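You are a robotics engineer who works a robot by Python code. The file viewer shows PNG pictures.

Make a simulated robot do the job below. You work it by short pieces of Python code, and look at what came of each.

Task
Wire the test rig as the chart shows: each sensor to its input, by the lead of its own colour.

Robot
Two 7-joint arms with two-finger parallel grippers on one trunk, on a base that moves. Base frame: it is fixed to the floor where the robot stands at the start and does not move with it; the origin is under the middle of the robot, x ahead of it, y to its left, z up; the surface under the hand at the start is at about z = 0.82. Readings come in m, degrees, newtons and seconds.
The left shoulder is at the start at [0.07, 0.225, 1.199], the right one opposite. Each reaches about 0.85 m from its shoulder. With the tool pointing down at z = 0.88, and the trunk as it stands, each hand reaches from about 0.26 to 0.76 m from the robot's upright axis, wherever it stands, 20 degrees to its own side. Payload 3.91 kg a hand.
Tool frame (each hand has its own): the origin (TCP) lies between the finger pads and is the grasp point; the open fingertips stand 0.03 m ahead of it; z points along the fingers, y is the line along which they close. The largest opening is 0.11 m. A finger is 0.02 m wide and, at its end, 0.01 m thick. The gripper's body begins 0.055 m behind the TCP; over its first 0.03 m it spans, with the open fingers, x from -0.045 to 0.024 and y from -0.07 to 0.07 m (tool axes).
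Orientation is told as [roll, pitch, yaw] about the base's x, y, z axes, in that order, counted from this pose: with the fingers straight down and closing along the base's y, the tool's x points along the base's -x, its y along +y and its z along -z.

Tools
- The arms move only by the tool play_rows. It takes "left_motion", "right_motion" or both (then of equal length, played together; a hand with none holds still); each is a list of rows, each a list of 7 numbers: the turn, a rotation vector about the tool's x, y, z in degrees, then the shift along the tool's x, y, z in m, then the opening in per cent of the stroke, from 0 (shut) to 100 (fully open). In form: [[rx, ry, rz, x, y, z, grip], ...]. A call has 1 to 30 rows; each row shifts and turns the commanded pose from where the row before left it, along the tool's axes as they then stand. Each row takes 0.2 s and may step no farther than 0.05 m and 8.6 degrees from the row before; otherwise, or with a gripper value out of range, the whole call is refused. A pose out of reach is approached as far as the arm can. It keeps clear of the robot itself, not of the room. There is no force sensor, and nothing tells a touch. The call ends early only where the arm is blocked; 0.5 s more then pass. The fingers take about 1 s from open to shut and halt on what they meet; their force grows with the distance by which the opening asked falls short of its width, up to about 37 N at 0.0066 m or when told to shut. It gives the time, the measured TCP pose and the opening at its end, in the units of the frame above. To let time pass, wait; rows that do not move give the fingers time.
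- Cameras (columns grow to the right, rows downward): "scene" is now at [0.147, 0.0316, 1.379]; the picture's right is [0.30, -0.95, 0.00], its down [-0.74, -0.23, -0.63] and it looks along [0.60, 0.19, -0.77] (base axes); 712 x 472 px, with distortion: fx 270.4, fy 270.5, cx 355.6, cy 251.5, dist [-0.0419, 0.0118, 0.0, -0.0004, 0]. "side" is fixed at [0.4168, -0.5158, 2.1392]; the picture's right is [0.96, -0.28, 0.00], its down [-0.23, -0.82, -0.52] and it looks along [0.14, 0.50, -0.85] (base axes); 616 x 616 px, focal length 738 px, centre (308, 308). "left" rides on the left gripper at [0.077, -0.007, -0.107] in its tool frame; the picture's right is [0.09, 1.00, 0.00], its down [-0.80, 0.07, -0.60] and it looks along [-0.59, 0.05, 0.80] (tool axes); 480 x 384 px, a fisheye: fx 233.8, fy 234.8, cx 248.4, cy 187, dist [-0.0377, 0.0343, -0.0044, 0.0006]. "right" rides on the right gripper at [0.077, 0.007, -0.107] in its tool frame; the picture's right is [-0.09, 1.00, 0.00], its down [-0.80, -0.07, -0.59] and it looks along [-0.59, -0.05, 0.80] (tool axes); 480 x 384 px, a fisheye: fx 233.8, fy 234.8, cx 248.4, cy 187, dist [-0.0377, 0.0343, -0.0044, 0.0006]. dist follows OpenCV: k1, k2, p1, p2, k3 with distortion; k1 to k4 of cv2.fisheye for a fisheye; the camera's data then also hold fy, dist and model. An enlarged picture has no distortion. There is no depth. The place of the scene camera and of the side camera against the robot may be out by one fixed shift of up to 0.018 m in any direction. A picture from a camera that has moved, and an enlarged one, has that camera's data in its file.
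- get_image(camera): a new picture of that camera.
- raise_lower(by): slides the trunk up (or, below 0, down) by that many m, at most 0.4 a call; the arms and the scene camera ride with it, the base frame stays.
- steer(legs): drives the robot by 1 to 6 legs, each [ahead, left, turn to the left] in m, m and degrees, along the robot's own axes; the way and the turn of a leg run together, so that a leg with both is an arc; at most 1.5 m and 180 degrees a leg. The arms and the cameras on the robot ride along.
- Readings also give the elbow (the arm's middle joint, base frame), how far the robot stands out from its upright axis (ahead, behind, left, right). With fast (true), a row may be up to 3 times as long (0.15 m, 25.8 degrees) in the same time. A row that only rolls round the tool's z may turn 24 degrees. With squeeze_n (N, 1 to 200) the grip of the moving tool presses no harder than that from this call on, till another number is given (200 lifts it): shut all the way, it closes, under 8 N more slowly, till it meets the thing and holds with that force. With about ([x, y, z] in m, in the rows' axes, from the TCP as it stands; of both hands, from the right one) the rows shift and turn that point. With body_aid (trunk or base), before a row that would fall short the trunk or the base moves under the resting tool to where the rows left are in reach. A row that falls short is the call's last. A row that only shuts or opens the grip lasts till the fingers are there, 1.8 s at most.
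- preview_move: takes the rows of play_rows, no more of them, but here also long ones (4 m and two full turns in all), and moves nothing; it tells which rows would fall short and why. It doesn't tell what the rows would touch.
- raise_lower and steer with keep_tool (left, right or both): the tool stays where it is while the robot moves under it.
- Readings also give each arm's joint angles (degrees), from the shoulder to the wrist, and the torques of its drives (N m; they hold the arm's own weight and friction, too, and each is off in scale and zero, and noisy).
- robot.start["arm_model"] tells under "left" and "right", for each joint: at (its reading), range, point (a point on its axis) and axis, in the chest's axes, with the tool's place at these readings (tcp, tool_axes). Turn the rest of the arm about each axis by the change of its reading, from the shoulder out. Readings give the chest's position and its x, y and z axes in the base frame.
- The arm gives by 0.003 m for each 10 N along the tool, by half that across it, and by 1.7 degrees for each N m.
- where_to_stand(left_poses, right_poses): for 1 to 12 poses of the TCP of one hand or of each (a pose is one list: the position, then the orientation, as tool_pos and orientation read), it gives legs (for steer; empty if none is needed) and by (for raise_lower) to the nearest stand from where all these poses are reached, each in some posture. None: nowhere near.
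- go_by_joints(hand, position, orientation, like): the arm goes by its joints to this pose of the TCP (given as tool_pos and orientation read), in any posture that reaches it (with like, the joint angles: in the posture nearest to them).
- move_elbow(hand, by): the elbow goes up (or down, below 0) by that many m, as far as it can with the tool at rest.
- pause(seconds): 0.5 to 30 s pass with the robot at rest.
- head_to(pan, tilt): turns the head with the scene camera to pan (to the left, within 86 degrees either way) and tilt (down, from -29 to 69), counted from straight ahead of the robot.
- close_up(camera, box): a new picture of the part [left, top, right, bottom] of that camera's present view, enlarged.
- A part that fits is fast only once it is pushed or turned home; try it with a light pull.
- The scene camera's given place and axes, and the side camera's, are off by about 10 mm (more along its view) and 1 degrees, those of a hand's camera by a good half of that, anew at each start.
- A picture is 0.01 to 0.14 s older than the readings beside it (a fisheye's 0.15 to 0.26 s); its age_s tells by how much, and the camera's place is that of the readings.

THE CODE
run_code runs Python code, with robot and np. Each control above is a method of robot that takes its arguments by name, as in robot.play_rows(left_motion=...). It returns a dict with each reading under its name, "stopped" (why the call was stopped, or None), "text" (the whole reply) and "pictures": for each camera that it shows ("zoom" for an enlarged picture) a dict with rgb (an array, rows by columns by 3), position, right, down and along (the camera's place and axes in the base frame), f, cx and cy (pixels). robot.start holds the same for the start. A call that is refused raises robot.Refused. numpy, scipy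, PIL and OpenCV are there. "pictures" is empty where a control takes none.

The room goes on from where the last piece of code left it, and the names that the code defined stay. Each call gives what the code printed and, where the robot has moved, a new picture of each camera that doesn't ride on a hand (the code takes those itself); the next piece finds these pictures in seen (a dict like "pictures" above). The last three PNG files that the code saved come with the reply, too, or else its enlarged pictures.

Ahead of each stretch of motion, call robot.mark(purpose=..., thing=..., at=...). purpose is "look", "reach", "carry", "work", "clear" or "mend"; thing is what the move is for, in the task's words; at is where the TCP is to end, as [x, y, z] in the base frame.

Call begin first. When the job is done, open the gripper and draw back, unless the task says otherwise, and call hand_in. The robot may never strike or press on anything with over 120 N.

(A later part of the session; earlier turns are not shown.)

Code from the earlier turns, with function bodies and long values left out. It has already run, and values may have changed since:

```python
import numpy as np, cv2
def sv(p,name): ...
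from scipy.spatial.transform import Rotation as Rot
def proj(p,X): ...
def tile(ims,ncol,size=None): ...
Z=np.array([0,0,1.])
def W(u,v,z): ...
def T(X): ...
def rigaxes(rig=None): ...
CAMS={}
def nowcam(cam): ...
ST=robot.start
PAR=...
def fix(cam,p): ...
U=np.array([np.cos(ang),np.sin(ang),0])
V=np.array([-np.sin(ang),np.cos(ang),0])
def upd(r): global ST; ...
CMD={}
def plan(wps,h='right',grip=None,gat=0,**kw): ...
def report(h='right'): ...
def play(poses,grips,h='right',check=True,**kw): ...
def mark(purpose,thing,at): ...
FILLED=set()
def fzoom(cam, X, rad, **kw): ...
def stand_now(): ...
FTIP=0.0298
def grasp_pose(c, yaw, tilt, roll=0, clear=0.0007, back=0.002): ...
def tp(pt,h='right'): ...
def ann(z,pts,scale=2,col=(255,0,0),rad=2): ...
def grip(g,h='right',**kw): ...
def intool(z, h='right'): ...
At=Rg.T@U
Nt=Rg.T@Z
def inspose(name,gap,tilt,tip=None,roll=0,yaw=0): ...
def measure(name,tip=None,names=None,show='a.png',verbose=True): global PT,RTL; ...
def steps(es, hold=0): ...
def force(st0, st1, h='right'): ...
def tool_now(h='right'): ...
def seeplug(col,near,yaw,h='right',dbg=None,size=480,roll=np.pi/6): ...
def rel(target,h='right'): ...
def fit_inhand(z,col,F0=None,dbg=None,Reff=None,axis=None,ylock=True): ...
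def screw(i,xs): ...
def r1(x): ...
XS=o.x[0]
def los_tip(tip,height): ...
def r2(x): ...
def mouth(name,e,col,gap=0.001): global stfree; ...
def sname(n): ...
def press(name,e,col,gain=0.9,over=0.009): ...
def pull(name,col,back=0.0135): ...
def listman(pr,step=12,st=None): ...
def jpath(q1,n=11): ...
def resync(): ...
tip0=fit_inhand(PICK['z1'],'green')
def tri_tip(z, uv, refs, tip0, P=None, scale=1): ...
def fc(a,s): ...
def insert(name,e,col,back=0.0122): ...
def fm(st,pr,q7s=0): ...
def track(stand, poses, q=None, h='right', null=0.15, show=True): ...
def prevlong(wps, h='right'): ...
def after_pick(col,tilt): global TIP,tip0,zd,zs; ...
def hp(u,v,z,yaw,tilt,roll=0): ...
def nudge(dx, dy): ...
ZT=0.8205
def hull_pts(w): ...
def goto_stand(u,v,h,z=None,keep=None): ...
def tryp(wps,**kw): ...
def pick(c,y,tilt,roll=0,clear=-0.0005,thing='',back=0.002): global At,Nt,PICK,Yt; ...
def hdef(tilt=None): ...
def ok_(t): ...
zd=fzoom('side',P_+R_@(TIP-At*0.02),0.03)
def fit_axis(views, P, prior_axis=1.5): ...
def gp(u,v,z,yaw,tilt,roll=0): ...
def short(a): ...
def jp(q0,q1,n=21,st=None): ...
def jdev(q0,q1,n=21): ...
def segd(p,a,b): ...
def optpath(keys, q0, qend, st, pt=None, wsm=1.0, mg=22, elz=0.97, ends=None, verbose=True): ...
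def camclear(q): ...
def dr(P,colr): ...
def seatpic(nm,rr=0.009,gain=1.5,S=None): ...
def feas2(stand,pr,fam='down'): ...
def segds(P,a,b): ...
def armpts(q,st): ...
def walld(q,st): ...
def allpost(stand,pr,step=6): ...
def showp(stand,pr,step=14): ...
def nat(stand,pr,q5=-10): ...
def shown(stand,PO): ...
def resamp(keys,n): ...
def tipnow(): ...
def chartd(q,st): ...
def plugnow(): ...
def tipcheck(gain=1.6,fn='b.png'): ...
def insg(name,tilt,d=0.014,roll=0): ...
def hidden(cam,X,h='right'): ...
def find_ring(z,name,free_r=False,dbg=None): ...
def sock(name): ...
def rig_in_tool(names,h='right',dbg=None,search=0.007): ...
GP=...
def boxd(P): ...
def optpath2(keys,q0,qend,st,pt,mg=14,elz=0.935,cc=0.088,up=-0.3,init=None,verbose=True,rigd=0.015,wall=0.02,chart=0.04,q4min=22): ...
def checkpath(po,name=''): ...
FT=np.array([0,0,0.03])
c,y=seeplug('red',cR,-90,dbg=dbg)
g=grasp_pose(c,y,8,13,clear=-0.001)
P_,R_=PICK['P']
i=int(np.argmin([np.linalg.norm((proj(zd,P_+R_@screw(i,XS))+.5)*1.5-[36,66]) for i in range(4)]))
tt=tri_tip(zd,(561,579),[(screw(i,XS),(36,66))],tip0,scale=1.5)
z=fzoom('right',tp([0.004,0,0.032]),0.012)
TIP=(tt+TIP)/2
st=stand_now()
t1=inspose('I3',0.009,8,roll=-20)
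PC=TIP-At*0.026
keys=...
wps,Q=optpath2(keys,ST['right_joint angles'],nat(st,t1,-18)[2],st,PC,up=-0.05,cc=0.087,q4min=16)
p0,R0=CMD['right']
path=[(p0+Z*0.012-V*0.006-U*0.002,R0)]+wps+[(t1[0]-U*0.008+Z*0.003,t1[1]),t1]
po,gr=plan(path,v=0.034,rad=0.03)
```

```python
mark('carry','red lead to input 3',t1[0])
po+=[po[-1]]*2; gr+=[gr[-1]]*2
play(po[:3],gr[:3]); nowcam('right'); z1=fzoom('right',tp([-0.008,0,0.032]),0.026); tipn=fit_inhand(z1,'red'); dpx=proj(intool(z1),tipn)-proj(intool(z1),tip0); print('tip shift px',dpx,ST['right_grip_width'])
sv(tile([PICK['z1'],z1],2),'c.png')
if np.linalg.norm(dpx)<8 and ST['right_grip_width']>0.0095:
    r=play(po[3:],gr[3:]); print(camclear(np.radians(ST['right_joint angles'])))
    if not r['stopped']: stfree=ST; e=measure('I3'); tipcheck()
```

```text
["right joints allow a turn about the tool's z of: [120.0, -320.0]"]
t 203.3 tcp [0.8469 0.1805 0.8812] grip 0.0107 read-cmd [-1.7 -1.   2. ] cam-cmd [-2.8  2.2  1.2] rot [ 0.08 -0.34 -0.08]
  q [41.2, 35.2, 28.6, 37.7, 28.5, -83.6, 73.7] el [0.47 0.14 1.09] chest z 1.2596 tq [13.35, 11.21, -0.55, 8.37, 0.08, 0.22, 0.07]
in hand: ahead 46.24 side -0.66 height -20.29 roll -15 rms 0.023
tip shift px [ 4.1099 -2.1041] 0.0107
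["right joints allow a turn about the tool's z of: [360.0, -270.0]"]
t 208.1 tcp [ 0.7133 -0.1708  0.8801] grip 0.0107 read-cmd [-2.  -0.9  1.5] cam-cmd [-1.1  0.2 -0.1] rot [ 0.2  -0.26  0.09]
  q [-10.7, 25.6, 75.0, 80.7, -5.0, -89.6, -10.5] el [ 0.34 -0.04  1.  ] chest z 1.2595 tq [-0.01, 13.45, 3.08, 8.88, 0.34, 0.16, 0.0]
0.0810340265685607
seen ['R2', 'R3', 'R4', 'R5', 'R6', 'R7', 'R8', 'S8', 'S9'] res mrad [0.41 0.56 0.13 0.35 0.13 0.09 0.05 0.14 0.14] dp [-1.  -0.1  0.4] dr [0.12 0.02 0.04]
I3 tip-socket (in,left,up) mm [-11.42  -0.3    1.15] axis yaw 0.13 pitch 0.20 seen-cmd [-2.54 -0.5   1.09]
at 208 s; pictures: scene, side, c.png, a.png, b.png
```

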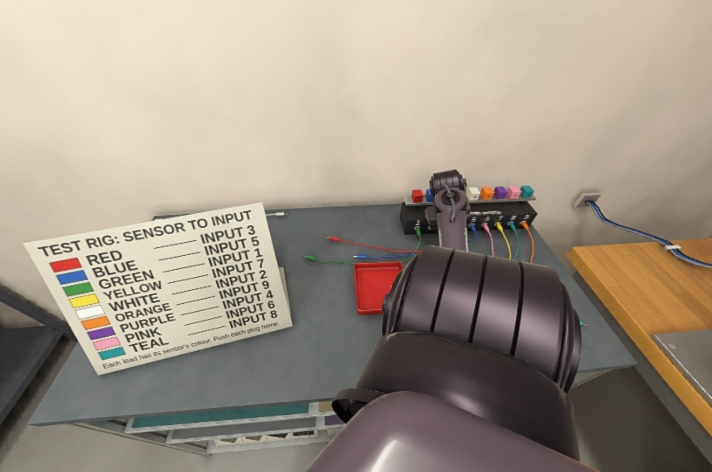

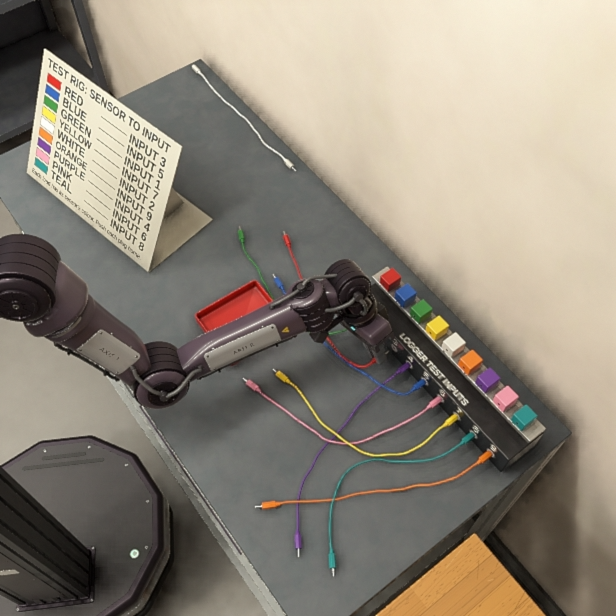

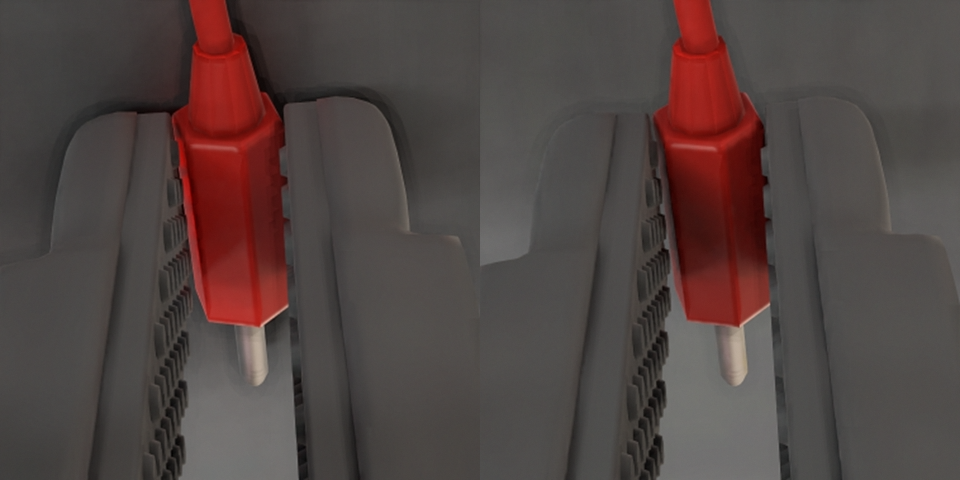

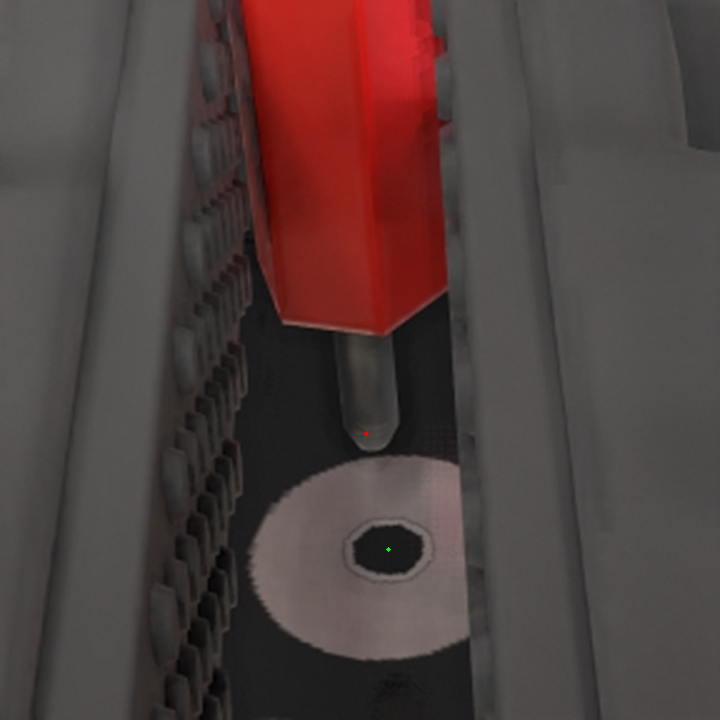

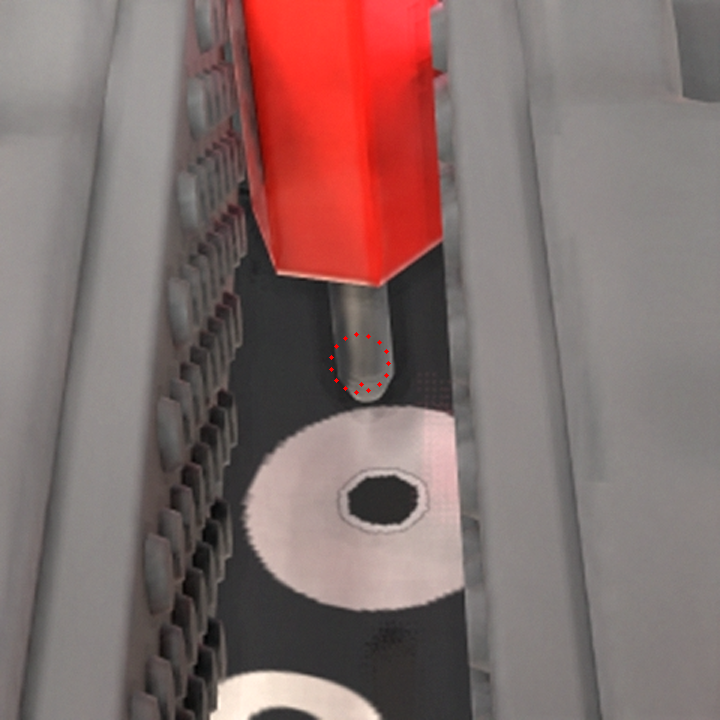

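```python
TIP=nudge(5,7); e=measure('I3',show=None)
e,ok=insert('I3',e,'red')
if ok: FILLED.add('I3')
n,l=rigaxes(); sv(tile([seatpic(nm,gain=1.1 if nm!='I3' else 1.7) for nm in ['I4','I3']],2),'b.png')
```

```text
seen ['R2', 'R3', 'R4', 'R5', 'R6', 'R7', 'R8', 'S8', 'S9'] res mrad [0.42 0.56 0.13 0.36 0.13 0.09 0.05 0.14 0.14] dp [-1.  -0.1  0.4] dr [0.12 0.02 0.04]
I3 tip-socket (in,left,up) mm [-11.08   0.08   1.35] axis yaw 0.13 pitch 0.20 seen-cmd [-2.54 -0.5   1.09]
["right joints allow a turn about the tool's z of: [360.0, -270.0]"]
t 208.9 tcp [ 0.724  -0.1704  0.8775] grip 0.0107 read-cmd [-1.4 -0.4  0.3] cam-cmd [-0.8 -0.4 -0.4] rot [ 0.25 -0.09  0.06]
  q [-10.1, 27.6, 74.1, 77.8, -4.7, -88.8, -10.2] el [ 0.35 -0.03  1.  ] chest z 1.2595 tq [0.58, 14.39, 2.54, 8.35, 0.39, 0.28, -0.04]
seen ['R2', 'R3', 'R4', 'R5', 'R6', 'R8', 'S7', 'S8', 'S9'] res mrad [0.32 0.51 0.08 0.39 0.12 0.12 0.16 0.05 0.09] dp [-1.1  0.4  1. ] dr [0.03 0.01 0.04]
I3 tip-socket (in,left,up) mm [-0.76  0.55 -0.23] axis yaw 0.13 pitch 0.12 seen-cmd [-2.26  0.03  0.91]
["right joints allow a turn about the tool's z of: [360.0, -270.0]"]
t 210.0 tcp [ 0.7297 -0.1712  0.8777] grip 0.0107 read-cmd [-2.4 -0.8  0.3] cam-cmd [-3.1  0.7  1. ] rot [ 0.26  0.28 -0.  ]
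  q [-9.6, 29.0, 73.7, 75.8, -4.6, -88.6, -10.1] el [ 0.35 -0.03  1.01] chest z 1.2594 tq [1.17, 16.63, 1.99, 9.13, 0.39, 1.18, 0.04]
I3 tip-socket (in,left,up) mm [ 4.22 -0.02 -0.03] axis yaw 0.04 pitch -0.12 seen-cmd [-3.91 -0.01  1.05]
force [ 4.2 -0.3  0.3]
["right joints allow a turn about the tool's z of: [360.0, -270.0]"]
t 211.3 tcp [ 0.7399 -0.1713  0.8775] grip 0.0107 read-cmd [-9.3 -0.9  0.1] cam-cmd [-9.8 -0.7  1.4] rot [ 0.34  1.03 -0.42]
  q [-8.6, 32.0, 72.4, 71.4, -4.3, -88.3, -9.8] el [ 0.37 -0.04  1.02] chest z 1.2602 tq [4.81, 22.11, 1.32, 11.59, 0.21, 4.0, -0.04]
I3 tip-socket (in,left,up) mm [14.17 -0.09 -0.23] axis yaw -0.29 pitch -0.93 seen-cmd [-10.5    0.07   1.3 ]
force [17.5  0.1  0.1]
["right joints allow a turn about the tool's z of: [360.0, -270.0]"]
t 212.4 tcp [ 0.7392 -0.1709  0.8774] grip 0.0107 read-cmd [ 2.2 -0.5 -0. ] cam-cmd [1.2 0.2 0.5] rot [ 0.24 -0.17 -0.01]
  q [-9.3, 30.1, 73.2, 74.3, -4.4, -87.7, -10.0] el [ 0.36 -0.04  1.01] chest z 1.2597 tq [1.04, 14.14, 2.6, 8.29, 0.21, -0.1, -0.1]
I3 tip-socket (in,left,up) mm [14.15 -0.05 -0.11] axis yaw 0.13 pitch 0.23 seen-cmd [ 1.04 -0.03  0.74]
force [-1.6  1.5  0.6]
HOLDS
at 212 s; pictures: scene, side, a.png, b.png
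```

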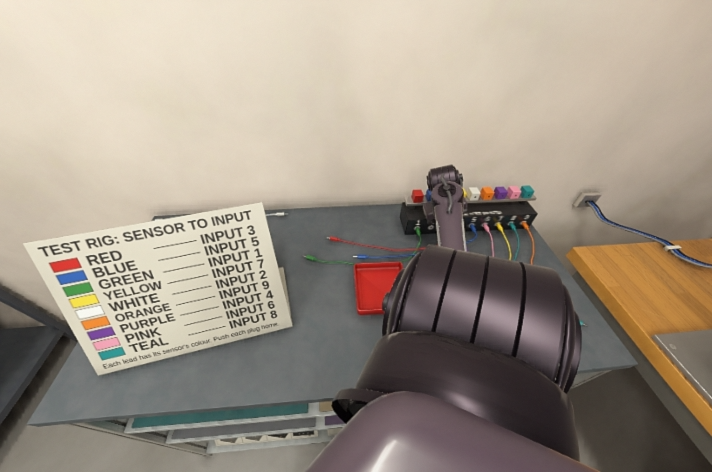

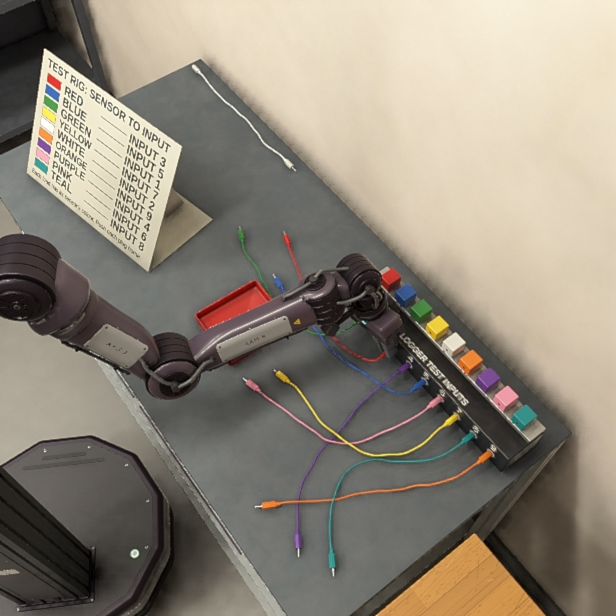

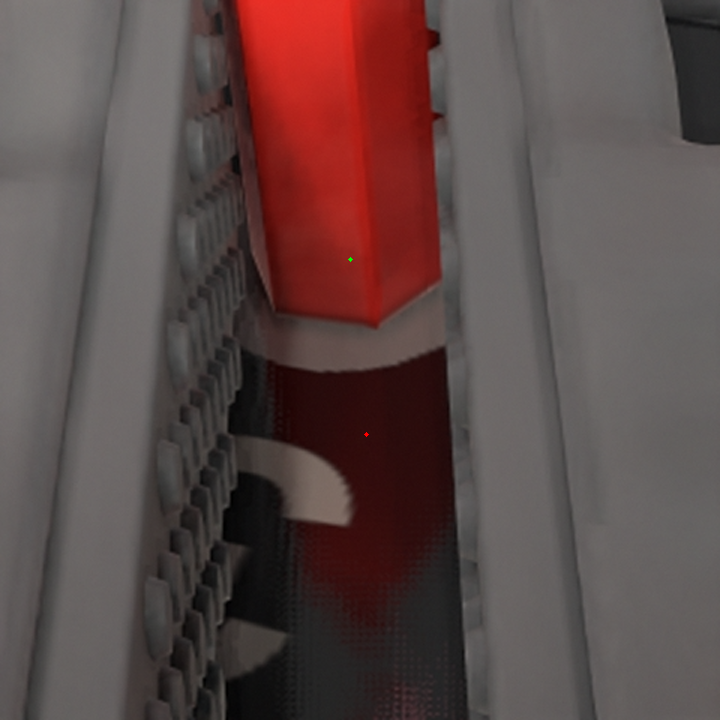

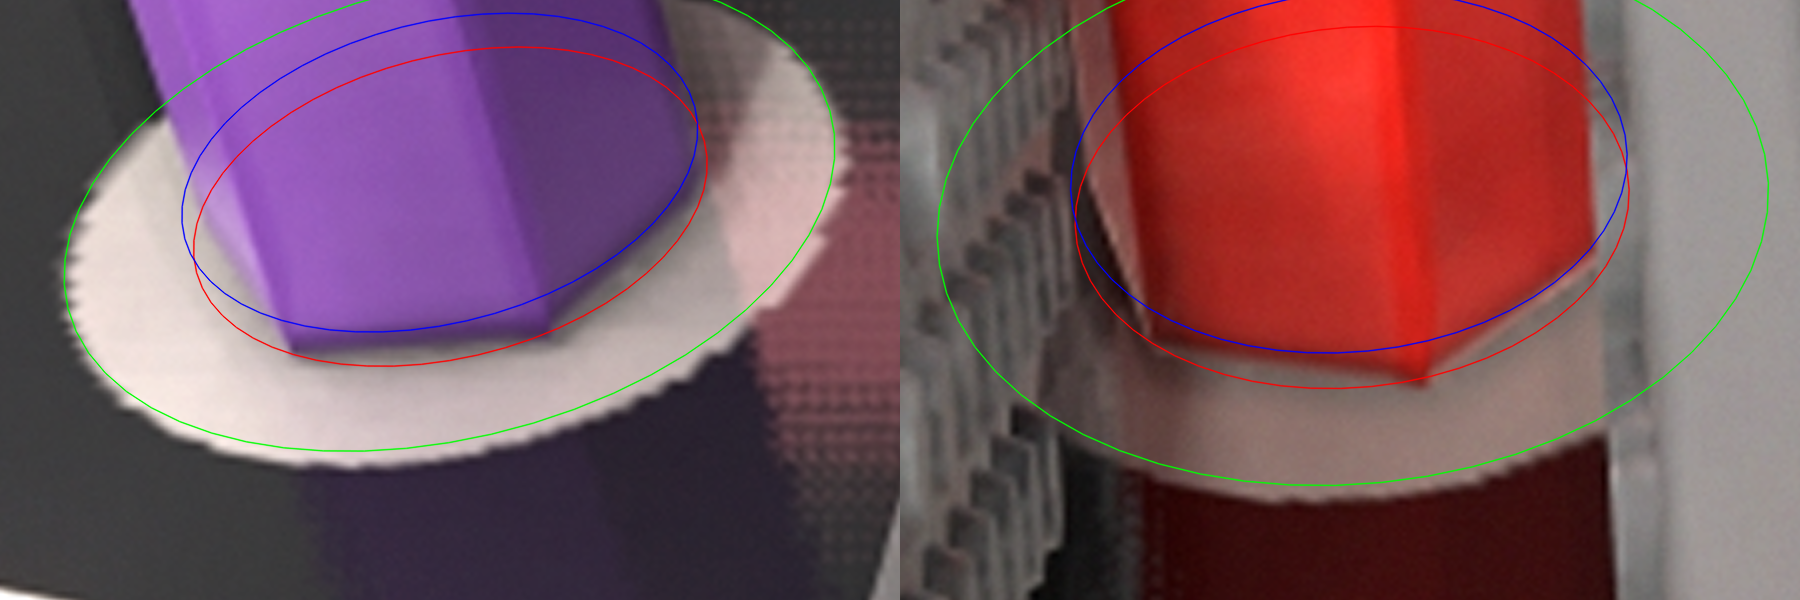

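```python
play(*steps([[-0.0018,0,0]],hold=1)); e=measure('I3',verbose=False,show=None); print('force',force(stfree,ST))
st=stand_now()
cW=W(0.888,0.349,PAR['zp'])
for v_,z_ in ((0.132,1.22),(0.132,1.19),(0.132,1.16),(0.17,1.22)):
    s=(st[0],v_,st[2],z_)
    for tilt in (-15,-25):
        g=grasp_pose(cW,-90,tilt,15,back=0.004); o=[]
        for q5 in (-10,10,28):
            a=nat(s,g,q5); o.append('None' if a is None else 'm%.0f ch%.3f q4 %d q7 %d'%(a[0],a[1],a[2][3],a[2][6]))
        print(v_,z_,tilt,o,'wall %.3f'%(0.934-T(g[0]+GP@g[1].T)[:,0].max()))
```

```text
["right joints allow a turn about the tool's z of: [360.0, -270.0]"]
t 212.9 tcp [ 0.7388 -0.171   0.8772] grip 0.0107 read-cmd [ 3.7 -0.6 -0.2] cam-cmd [ 3.7 -0.6 -0.1] rot [ 0.19 -0.67  0.29]
  q [-9.4, 29.6, 73.5, 75.1, -4.6, -87.5, -10.1] el [ 0.36 -0.03  1.01] chest z 1.2589 tq [-0.66, 12.5, 3.38, 8.01, 0.5, -1.59, -0.05]
I3 tip-socket (in,left,up) mm [14.17 -0.04 -0.04] axis yaw 0.25 pitch 0.64 seen-cmd [ 2.64 -0.07  0.58]
force [-9.3  1.1  3.4]
0.132 1.22 -15 ['None', 'None', 'None'] wall 0.010
0.132 1.22 -25 ['m5 ch0.076 q4 17 q7 101', 'm4 ch0.059 q4 16 q7 81', 'm-3 ch0.059 q4 9 q7 73'] wall 0.008
0.132 1.19 -15 ['m9 ch0.057 q4 21 q7 113', 'm9 ch0.037 q4 21 q7 93', 'm2 ch0.029 q4 14 q7 81'] wall 0.010
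0.132 1.19 -25 ['m15 ch0.074 q4 27 q7 105', 'm15 ch0.050 q4 27 q7 81', 'm9 ch0.042 q4 21 q7 65'] wall 0.008
0.132 1.16 -15 ['m17 ch0.057 q4 29 q7 113', 'm16 ch0.036 q4 28 q7 93', 'm10 ch0.022 q4 22 q7 77'] wall 0.010
0.132 1.16 -25 ['m22 ch0.068 q4 34 q7 105', 'm22 ch0.049 q4 34 q7 85', 'm16 ch0.037 q4 28 q7 65'] wall 0.008
0.17 1.22 -15 ['m14 ch0.043 q4 26 q7 109', 'm14 ch0.022 q4 26 q7 89', 'm4 ch0.010 q4 16 q7 69'] wall 0.010
0.17 1.22 -25 ['m17 ch0.055 q4 29 q7 97', 'm17 ch0.036 q4 29 q7 77', 'm9 ch0.028 q4 21 q7 57'] wall 0.008
at 213 s; pictures: scene, side, 1289_zoom.png, 1290_zoom.png, 1291_zoom.png
```

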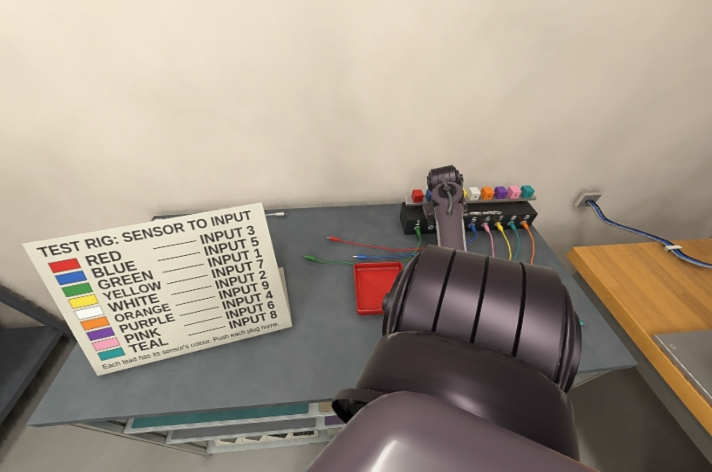

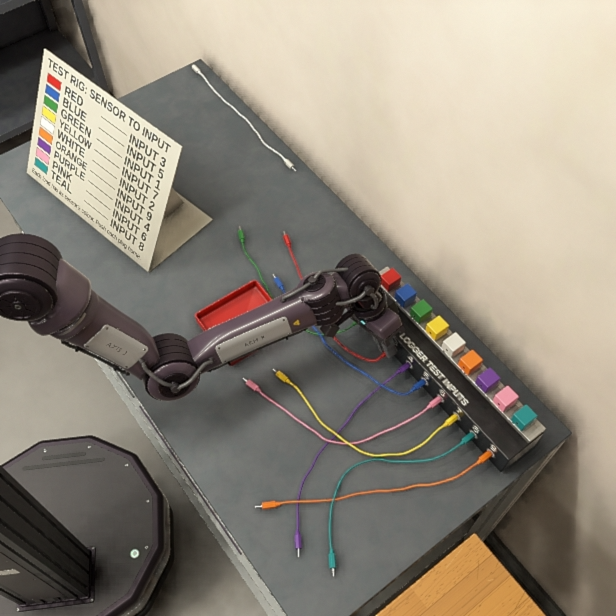

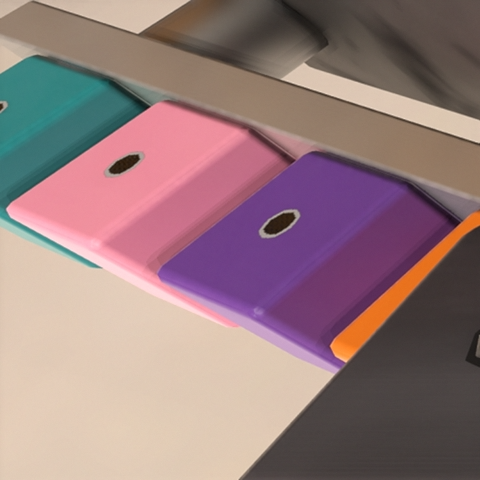

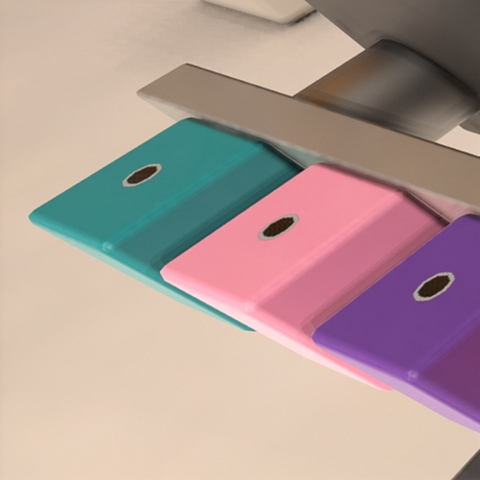

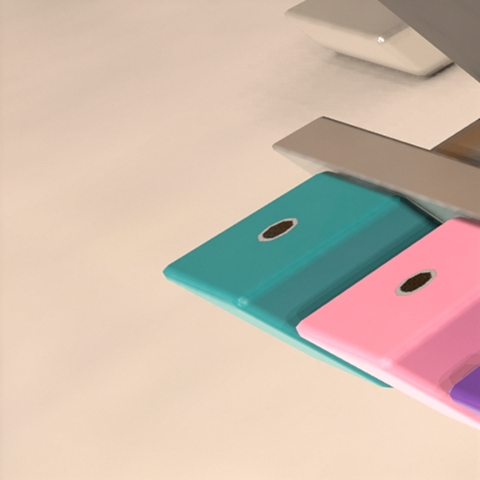

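```python
st=stand_now(); DZ=0.07; sL=(st[0],st[1],st[2],st[3]-DZ)
gW=grasp_pose(cW,-90,-20,18,clear=0,back=0.004); preW=(gW[0]+Z*0.03-U*0.006-V*0.005,gW[1]); hi=(preW[0]+Z*DZ,preW[1])
for q5 in(-10,10,28,40): print(q5,nat(sL,gW,q5),'| hi',(nat(st,hi,q5) or [0,0])[:2])
print('wall',0.934-T(gW[0]+GP@gW[1].T)[:,0].max())
p0,R0=CMD['right']; p0=p0+U*0.003; out=(p0+Z*0.025-U*0.010,R0)
keys=resamp([T(out[0]+R0@FT),(0.724,-0.13,0.90),(0.745,-0.04,0.915),(0.80,0.08,0.925),(0.86,0.22,0.93),T(hi[0]+hi[1]@FT)],10)
wps,Q=optpath2(keys,ST['right_joint angles'],nat(st,hi,5)[2],st,FT,up=-0.5,wall=0.025)
path=[out]+wps+[hi]; print(short(prevlong(path))); po,gr=plan(path,rad=0.02,grip=23); checkpath(po)
```

```text
-10 (np.float64(21.158382595938598), np.float64(0.0628340579051326), array([ 51,  31,  37,  33, -10, -68, 109]), array([0.48, 0.17, 1.04]), np.float64(0.011878238585047905), np.float64(0.11334165066701601)) | hi (np.float64(30.460400229194164), np.float64(0.06152049227938807))
10 (np.float64(21.28858071923687), np.float64(0.04107478491746603), array([ 54,  27,  41,  33,   9, -68,  89]), array([0.48, 0.19, 1.05]), np.float64(0.011891969728034767), np.float64(0.1133408145219926)) | hi (np.float64(30.446190818667908), np.float64(0.04202090809184331))
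28 (np.float64(15.955540644602667), np.float64(0.025080865398764106), array([ 60,  27,  47,  28,  27, -63,  69]), array([0.48, 0.2 , 1.07]), np.float64(0.011915083352285881), np.float64(0.11334531195449317)) | hi (np.float64(26.14650375674605), np.float64(0.03430423427631384))
40 (np.float64(5.618689418534778), np.float64(0.024284677925279406), array([ 68,  29,  55,  18,  39, -53,  53]), array([0.49, 0.2 , 1.11]), np.float64(0.011957415734011455), np.float64(0.11335240549455632)) | hi (np.float64(21.449657272298225), np.float64(0.040551435528536024))
wall 0.013655123669583769
[ 0.726 -0.136  0.897] [-11.  17.  73.  99.  -3. -85.   4.] plug [ 0.94 -0.16  0.31] fing [ 0.38 -0.32 -0.87] elz 0.98 cam 0.087
[ 0.734 -0.086  0.907] [ -7.  13.  71. 104.  -2. -83.  16.] plug [ 0.85 -0.33  0.4 ] fing [ 0.47 -0.25 -0.85] elz 0.97 cam 0.093
[ 0.747 -0.037  0.915] [ -2.  12.  68. 105.  -1. -84.  26.] plug [ 0.78 -0.49  0.39] fing [ 0.5  -0.16 -0.85] elz 0.97 cam 0.096
[0.768 0.01  0.919] [  4.  13.  65. 102.  -0. -84.  35.] plug [ 0.71 -0.63  0.32] fing [ 0.51 -0.08 -0.86] elz 0.97 cam 0.100
[0.789 0.056 0.923] [ 10.  15.  62.  98.   1. -85.  43.] plug [ 0.65 -0.73  0.21] fing [ 0.5   0.   -0.87] elz 0.98 cam 0.103
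[0.81  0.103 0.926] [ 16.  17.  59.  92.   2. -86.  52.] plug [ 0.58 -0.81  0.08] fing [ 0.48  0.08 -0.87] elz 0.99 cam 0.107
[0.83  0.15  0.927] [ 22.  19.  55.  85.   3. -85.  60.] plug [ 0.51 -0.86 -0.05] fing [ 0.45  0.15 -0.88] elz 1.01 cam 0.110
[0.85  0.198 0.929] [ 29.  21.  52.  76.   4. -84.  68.] plug [ 0.43 -0.89 -0.17] fing [ 0.41  0.21 -0.89] elz 1.03 cam 0.112
[0.864 0.247 0.93 ] [ 36.  23.  48.  66.   5. -83.  77.] plug [ 0.34 -0.9  -0.28] fing [ 0.36  0.26 -0.89] elz 1.05 cam 0.113
[0.873 0.297 0.929] [ 43.  25.  44.  55.   5. -80.  85.] plug [ 0.24 -0.9  -0.37] fing [ 0.32  0.31 -0.9 ] elz 1.08 cam 0.113
OK
 rows 20 rig/tray gap [ 10  14  14  15  17  21  25  32  38  63  93 111 138 168 194 211 232 252 266 274] wall min 0.020 low 0.854
at 213 s; pictures: scene, side
```

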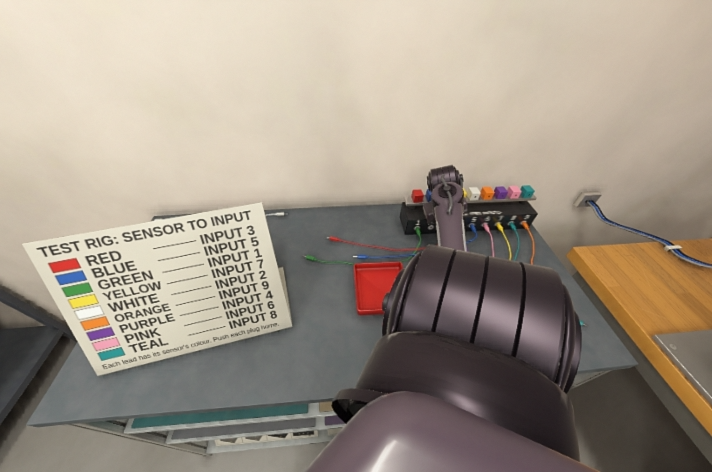

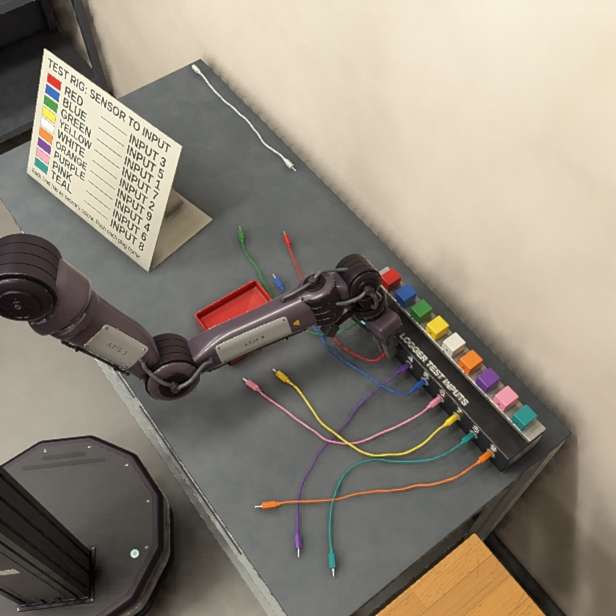

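```python
po,gr=plan(path,rad=0.02,grip=23,eout=4); gr=[23 if i<8 else 17 for i in range(len(po))]
mark('clear','red plug in input 3',out[0]); grip(23)
mark('reach','white lead',gW[0]); play(po,gr)
q=ST['right_joint angles']; st=stand_now()
print('chart on the way down',[round(chartd(q,(st[0],st[1],st[2],st[3]-d)),3) for d in np.linspace(0,DZ,6)],'wall',walld(q,st))
nowcam('right'); nowcam('side'); P_,R_=tool_now(); X=P_+R_@[0,0,-0.05]; z=fzoom('side',X,0.12)
sv(tile([ann(z,[P_+R_@g_ for g_ in GP]+[W(0.934,v_,z_) for v_ in(0.25,0.3,0.35) for z_ in(0.95,1.0)],1.5),ann(fix('right',CAMS['right']),[cW],2.0)],2),'a.png')
```

```text
t 214.1 tcp [ 0.7359 -0.1703  0.8798] grip 0.0254 read-cmd [0.7 0.1 2.4] cam-cmd [-0.8  0.1  2.1] rot [ 0.25 -0.07 -0.23]
  q [-9.4, 29.7, 73.4, 74.9, -4.4, -88.2, -9.9] el [ 0.36 -0.04  1.01] chest z 1.2592 tq [1.32, 14.02, 2.69, 8.66, 0.34, 0.1, 0.0]
["right joints allow a turn about the tool's z of: [150.0, -340.0]"]
t 219.0 tcp [0.8716 0.3349 0.9572] grip 0.0182 read-cmd [-1.  -2.9  2. ] cam-cmd [-2.2 -0.1  0.5] rot [ 0.04 -0.28  0.23]
  q [57.1, 24.2, 44.3, 39.7, 29.6, -71.6, 67.5] el [0.46 0.21 1.12] chest z 1.2604 tq [16.3, 5.76, -2.97, 8.13, -0.59, 0.23, -0.07]
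chart on the way down [np.float64(0.036), np.float64(0.028), np.float64(0.022), np.float64(0.019), np.float64(0.02), np.float64(0.021)] wall 0.018933416360879772
at 219 s; pictures: scene, side, a.png
```

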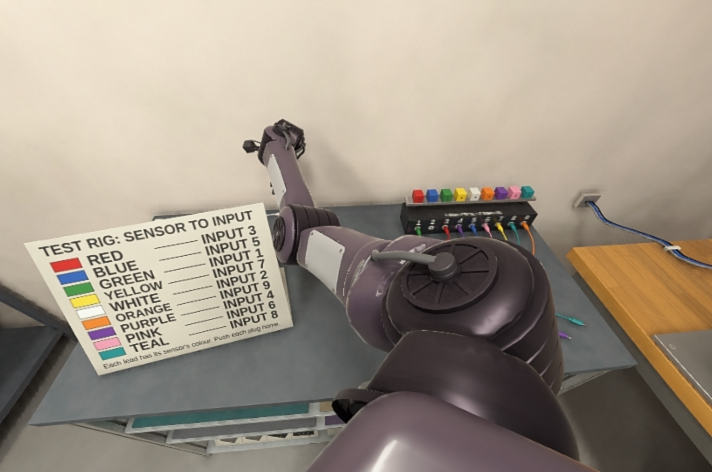

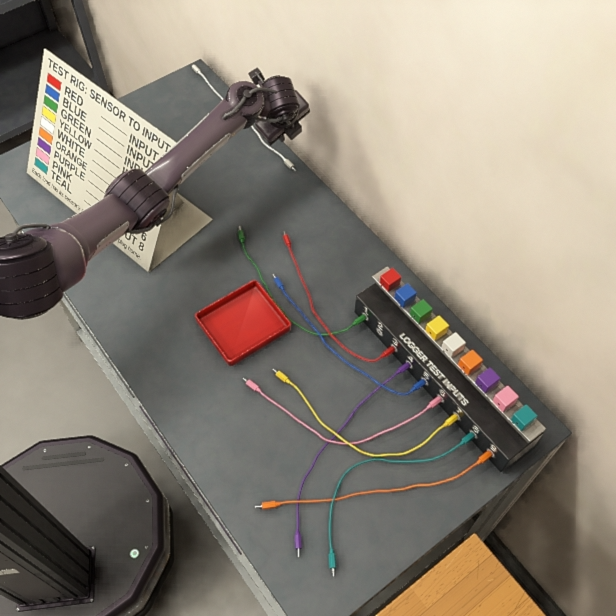

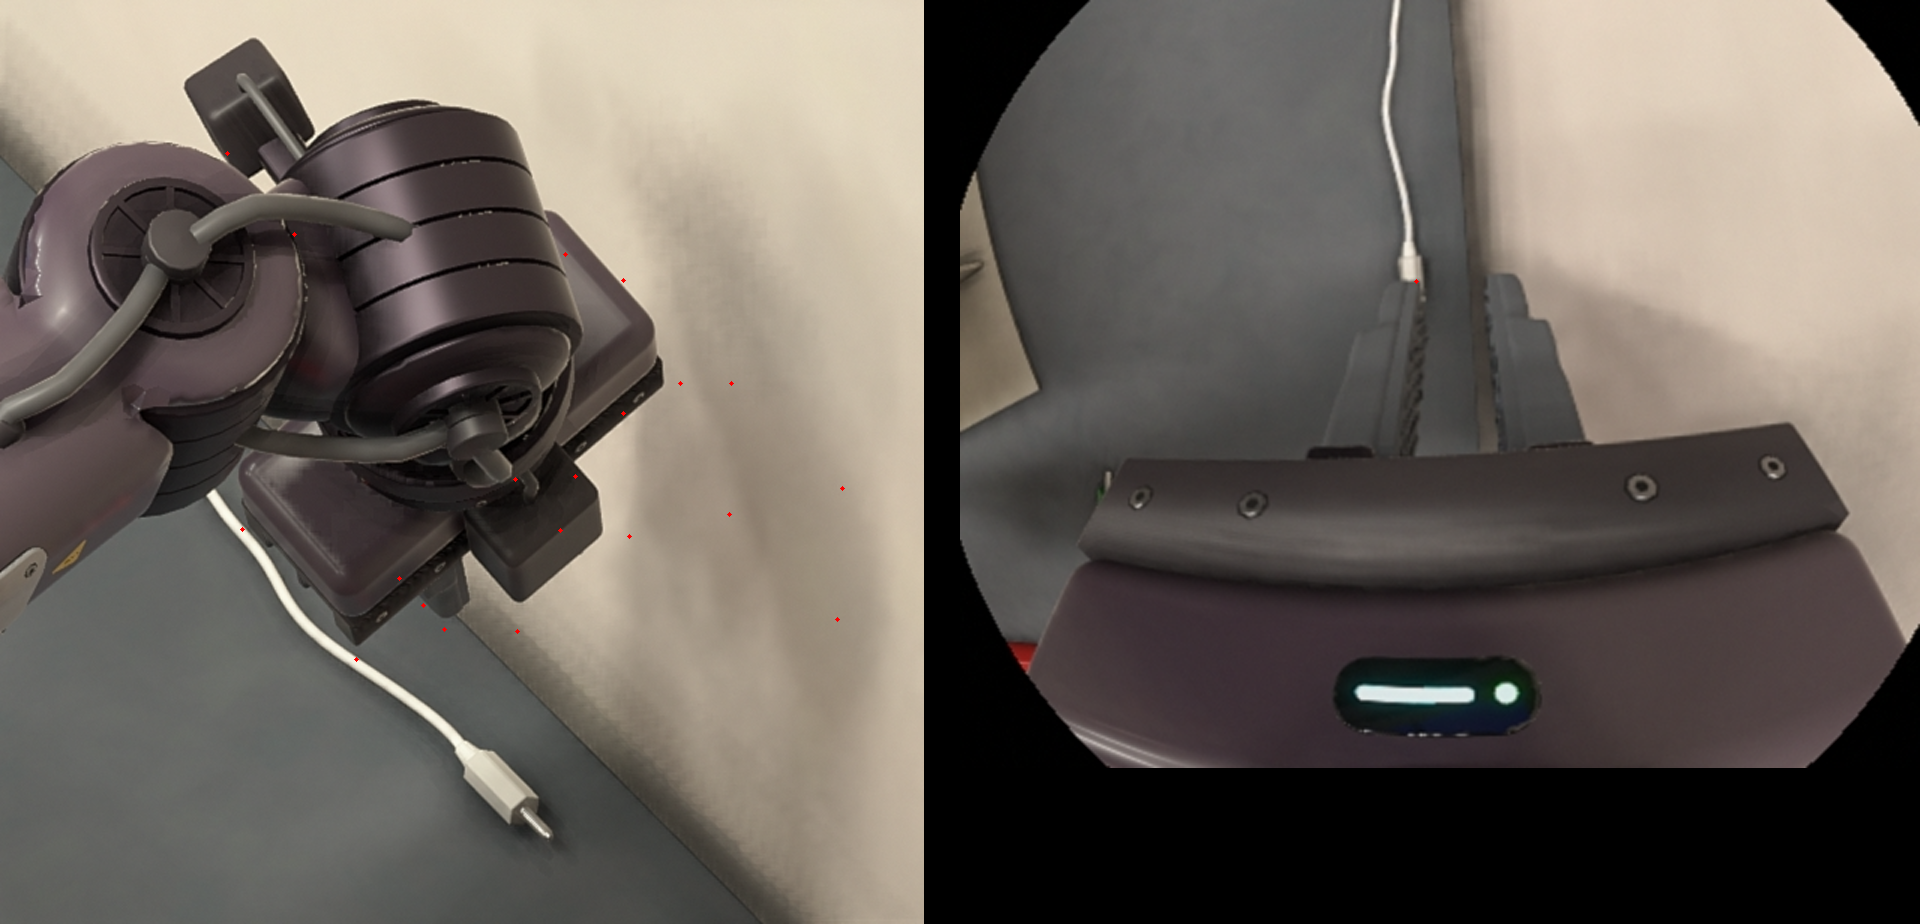

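```python
r=upd(robot.raise_lower(by=-DZ)); resync(); report()
q=ST['right_joint angles']; st=stand_now(); print('chart',chartd(q,st),'wall',walld(q,st))
dbg=[]; c,y=seeplug('white',cW,-90,dbg=dbg); sv(tile(dbg,1),'a.png')
g=grasp_pose(c,y,-20,18,clear=-0.002,back=0.004); print(tryp([rel(g)]),nat(st,rel(g),28),'wall',0.934-T(g[0]+GP@g[1].T)[:,0].max())
```

```text
t 220.4 tcp [0.8727 0.3369 0.8878] grip 0.0182 read-cmd [ 0.8 -0.4  0.3] cam-cmd [-0.8  0.4 -0.3] rot [0.1  0.   0.02]
  q [57.3, 24.2, 44.3, 39.7, 30.1, -71.6, 67.0] el [0.47 0.21 1.05] chest z 1.1888 tq [16.37, 6.46, -2.9, 8.31, -0.7, 0.29, 0.02]
chart 0.020738464748050037 wall 0.01854385119931725
plug [0.8879 0.3487 0.8263] yaw -90.2 fit 0.19 off [-0.1 -0.3  0. ]
(3, 'every row is in reach') (np.float64(14.950737964377872), np.float64(0.025020349499207763), array([ 61,  27,  47,  27,  27, -63,  69]), array([0.48, 0.2 , 1.07]), np.float64(0.011452744229133359), np.float64(0.11334531195449322)) wall 0.013282098152727295
at 220 s; pictures: scene, side, a.png
```

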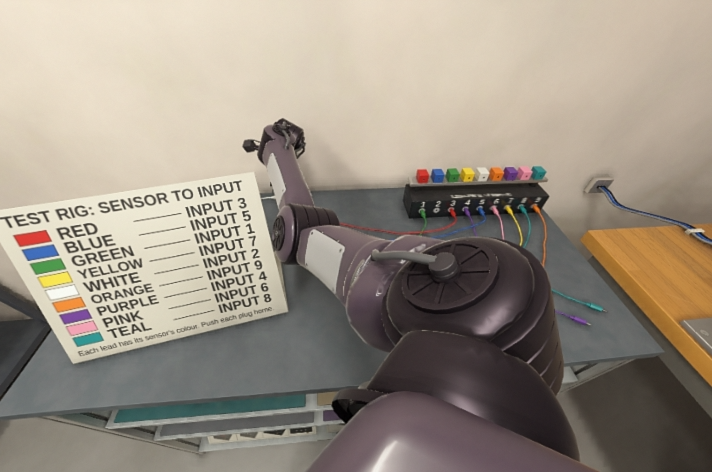

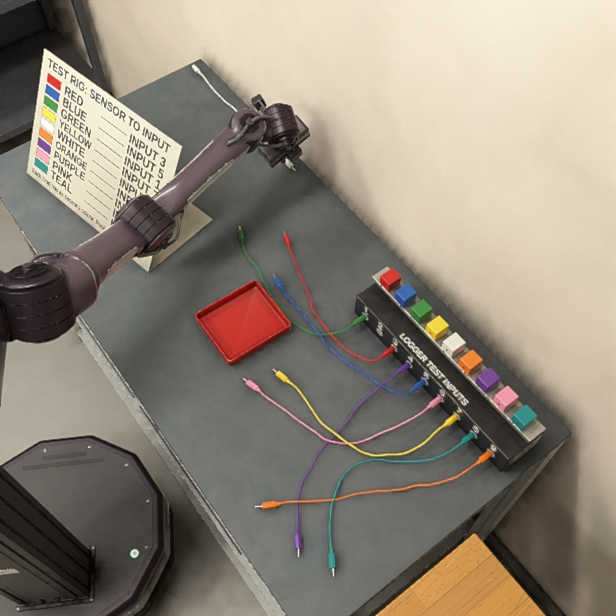

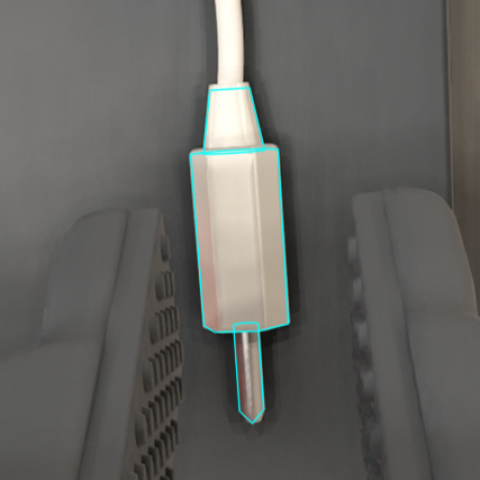

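```python
pick(c,y,-20,18,clear=-0.003,thing='white lead',back=0.004); q=ST['right_joint angles']; print('chart',chartd(q,stand_now()),'wall',walld(q,stand_now()))
P_,R_=PICK['P']; print('corners',[round(((P_+R_@fc(a,s))[2]-ZT)*1e3,1) for a in(-1,1) for s in(-1,1)],PICK['w'])
nowcam('side'); z=fzoom('side',c,0.03); z['rgb']=np.clip(z['rgb'].astype(float)*1.3,0,255).astype(np.uint8); sv(ann(z,[],1.3),'b.png')
```

```text
["right joints allow a turn about the tool's z of: [120.0, -310.0]"]
t 221.8 tcp [0.8795 0.339  0.8567] grip 0.0184 read-cmd [ 0.1 -3.5  4.5] cam-cmd [0.1 0.  4.3] rot [ 0.05  0.33 -0.15]
  q [60.3, 27.8, 46.5, 27.2, 25.0, -63.7, 70.7] el [0.48 0.2  1.08] chest z 1.1895 tq [14.45, 3.85, -1.73, 6.35, -0.7, 0.36, 0.02]
t 222.5 tcp [0.879  0.34   0.8557] grip 0.0107 read-cmd [-0.4 -2.5  3.5] cam-cmd [0.3 0.7 2.7] rot [-0.03 -0.08 -0.14]
  q [59.9, 27.3, 46.7, 28.2, 25.2, -63.6, 70.4] el [0.48 0.2  1.07] chest z 1.1894 tq [14.82, 4.42, -1.27, 7.03, -0.73, 0.56, -0.01]
chart 0.02823614220656024 wall 0.011244325168802048
corners [np.float64(3.2), np.float64(7.2), np.float64(9.5), np.float64(13.5)] 0.0107
at 223 s; pictures: scene, side, a.png, b.png
```

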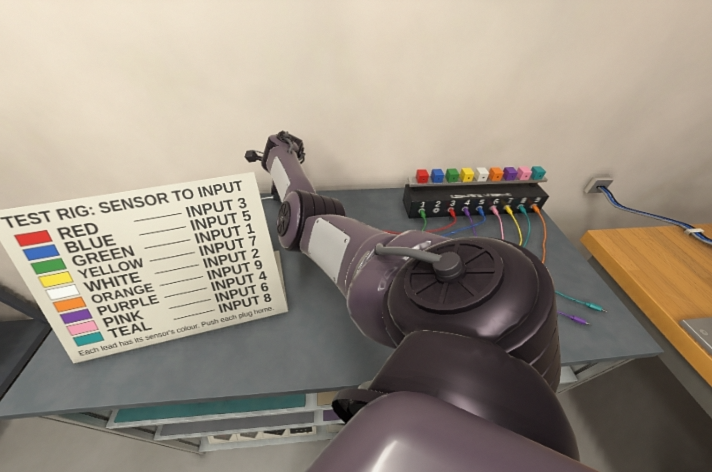

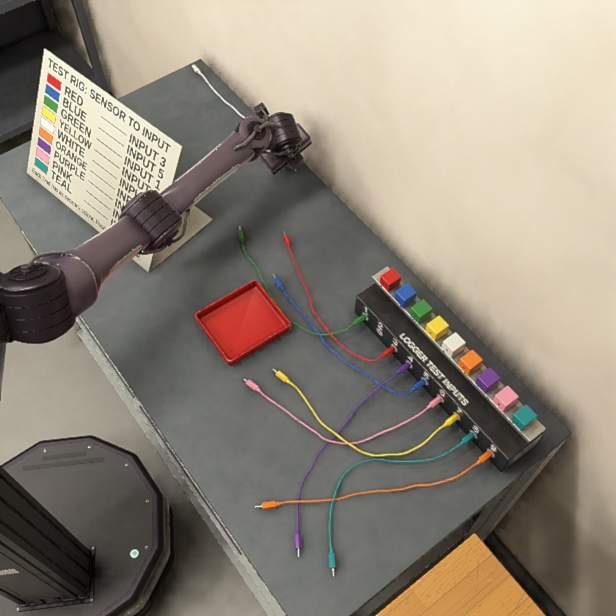

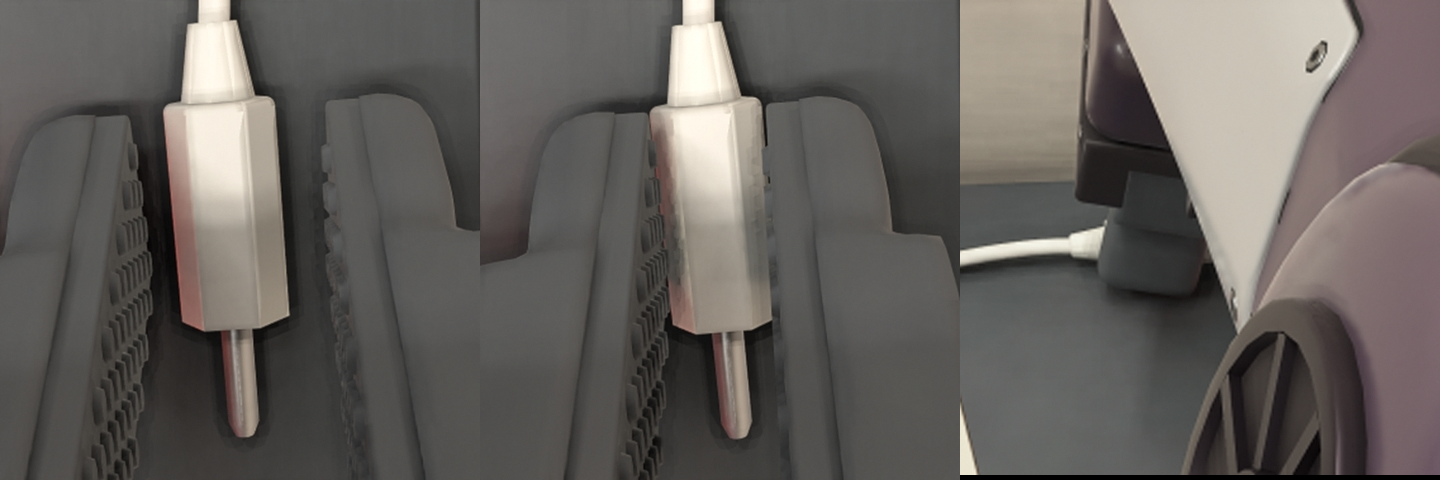

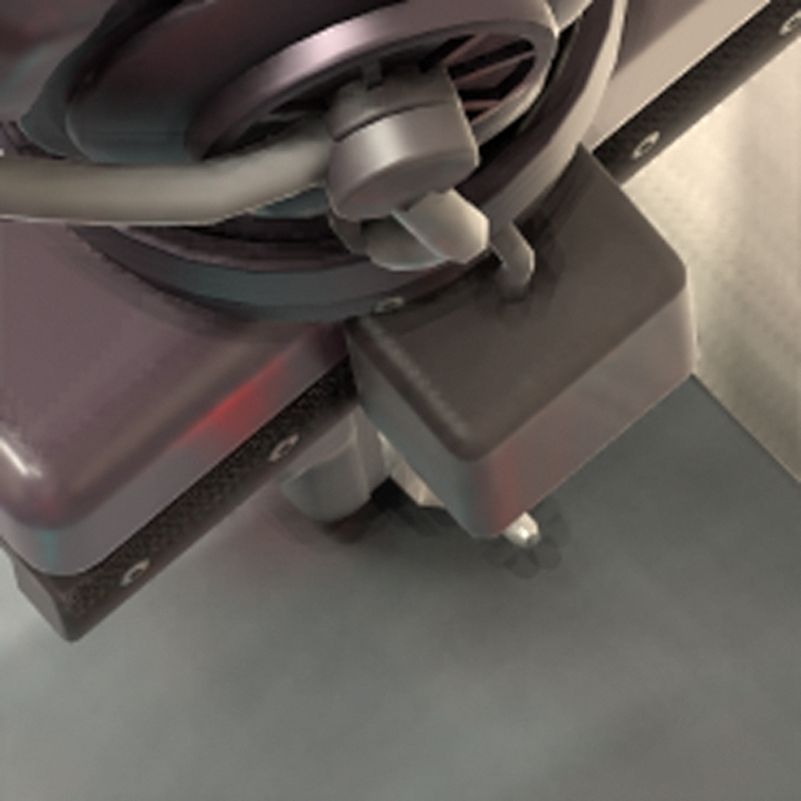

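```python
p0,R0=CMD['right']; c2=W(0.832,0.165,PAR['zp']); d=c2-c; d[2]=0
Rn=Rot.from_euler('z',-5,degrees=True).as_matrix()@R0; cin=R0.T@(c-p0); pend=c2-Rn@cin
path=[(p0+Z*0.008-V*0.008-U*0.002,R0),(pend+Z*0.007-d*0.06,Rn),(pend+Z*0.003,Rn)]
po,gr=plan(path,rad=0.01,v=0.034,ein=2,eout=3); checkpath(po)
mark('carry','white lead, out of the corner',path[-1][0]); play(po,gr)
nowcam('right'); z1=fzoom('right',tp([-0.008,0,0.032]),0.026); sv(tile([PICK['z1'],z1],2),'a.png')
P_,R_=tool_now(); print('corners',[round(((P_+R_@fc(a,s))[2]-ZT)*1e3,1) for a in(-1,1) for s in(-1,1)])
```

```text
rows 9 rig/tray gap [245 228 204 180 159 140 129 123 120] wall min 0.015 low 0.818
["right joints allow a turn about the tool's z of: [250.0, -360.0]"]
t 224.9 tcp [0.8203 0.1582 0.8549] grip 0.0107 read-cmd [-2.8 -1.4 -0.3] cam-cmd [-2.2  1.2  1.3] rot [-0.16 -0.1  -0.03]
  q [35.7, 20.1, 60.0, 71.1, 35.3, -86.4, 53.1] el [0.42 0.17 0.97] chest z 1.1893 tq [10.8, 10.51, -3.45, 7.52, -0.48, 0.15, 0.05]
corners [np.float64(3.6), np.float64(7.6), np.float64(9.9), np.float64(13.9)]
at 225 s; pictures: scene, side, a.png
```

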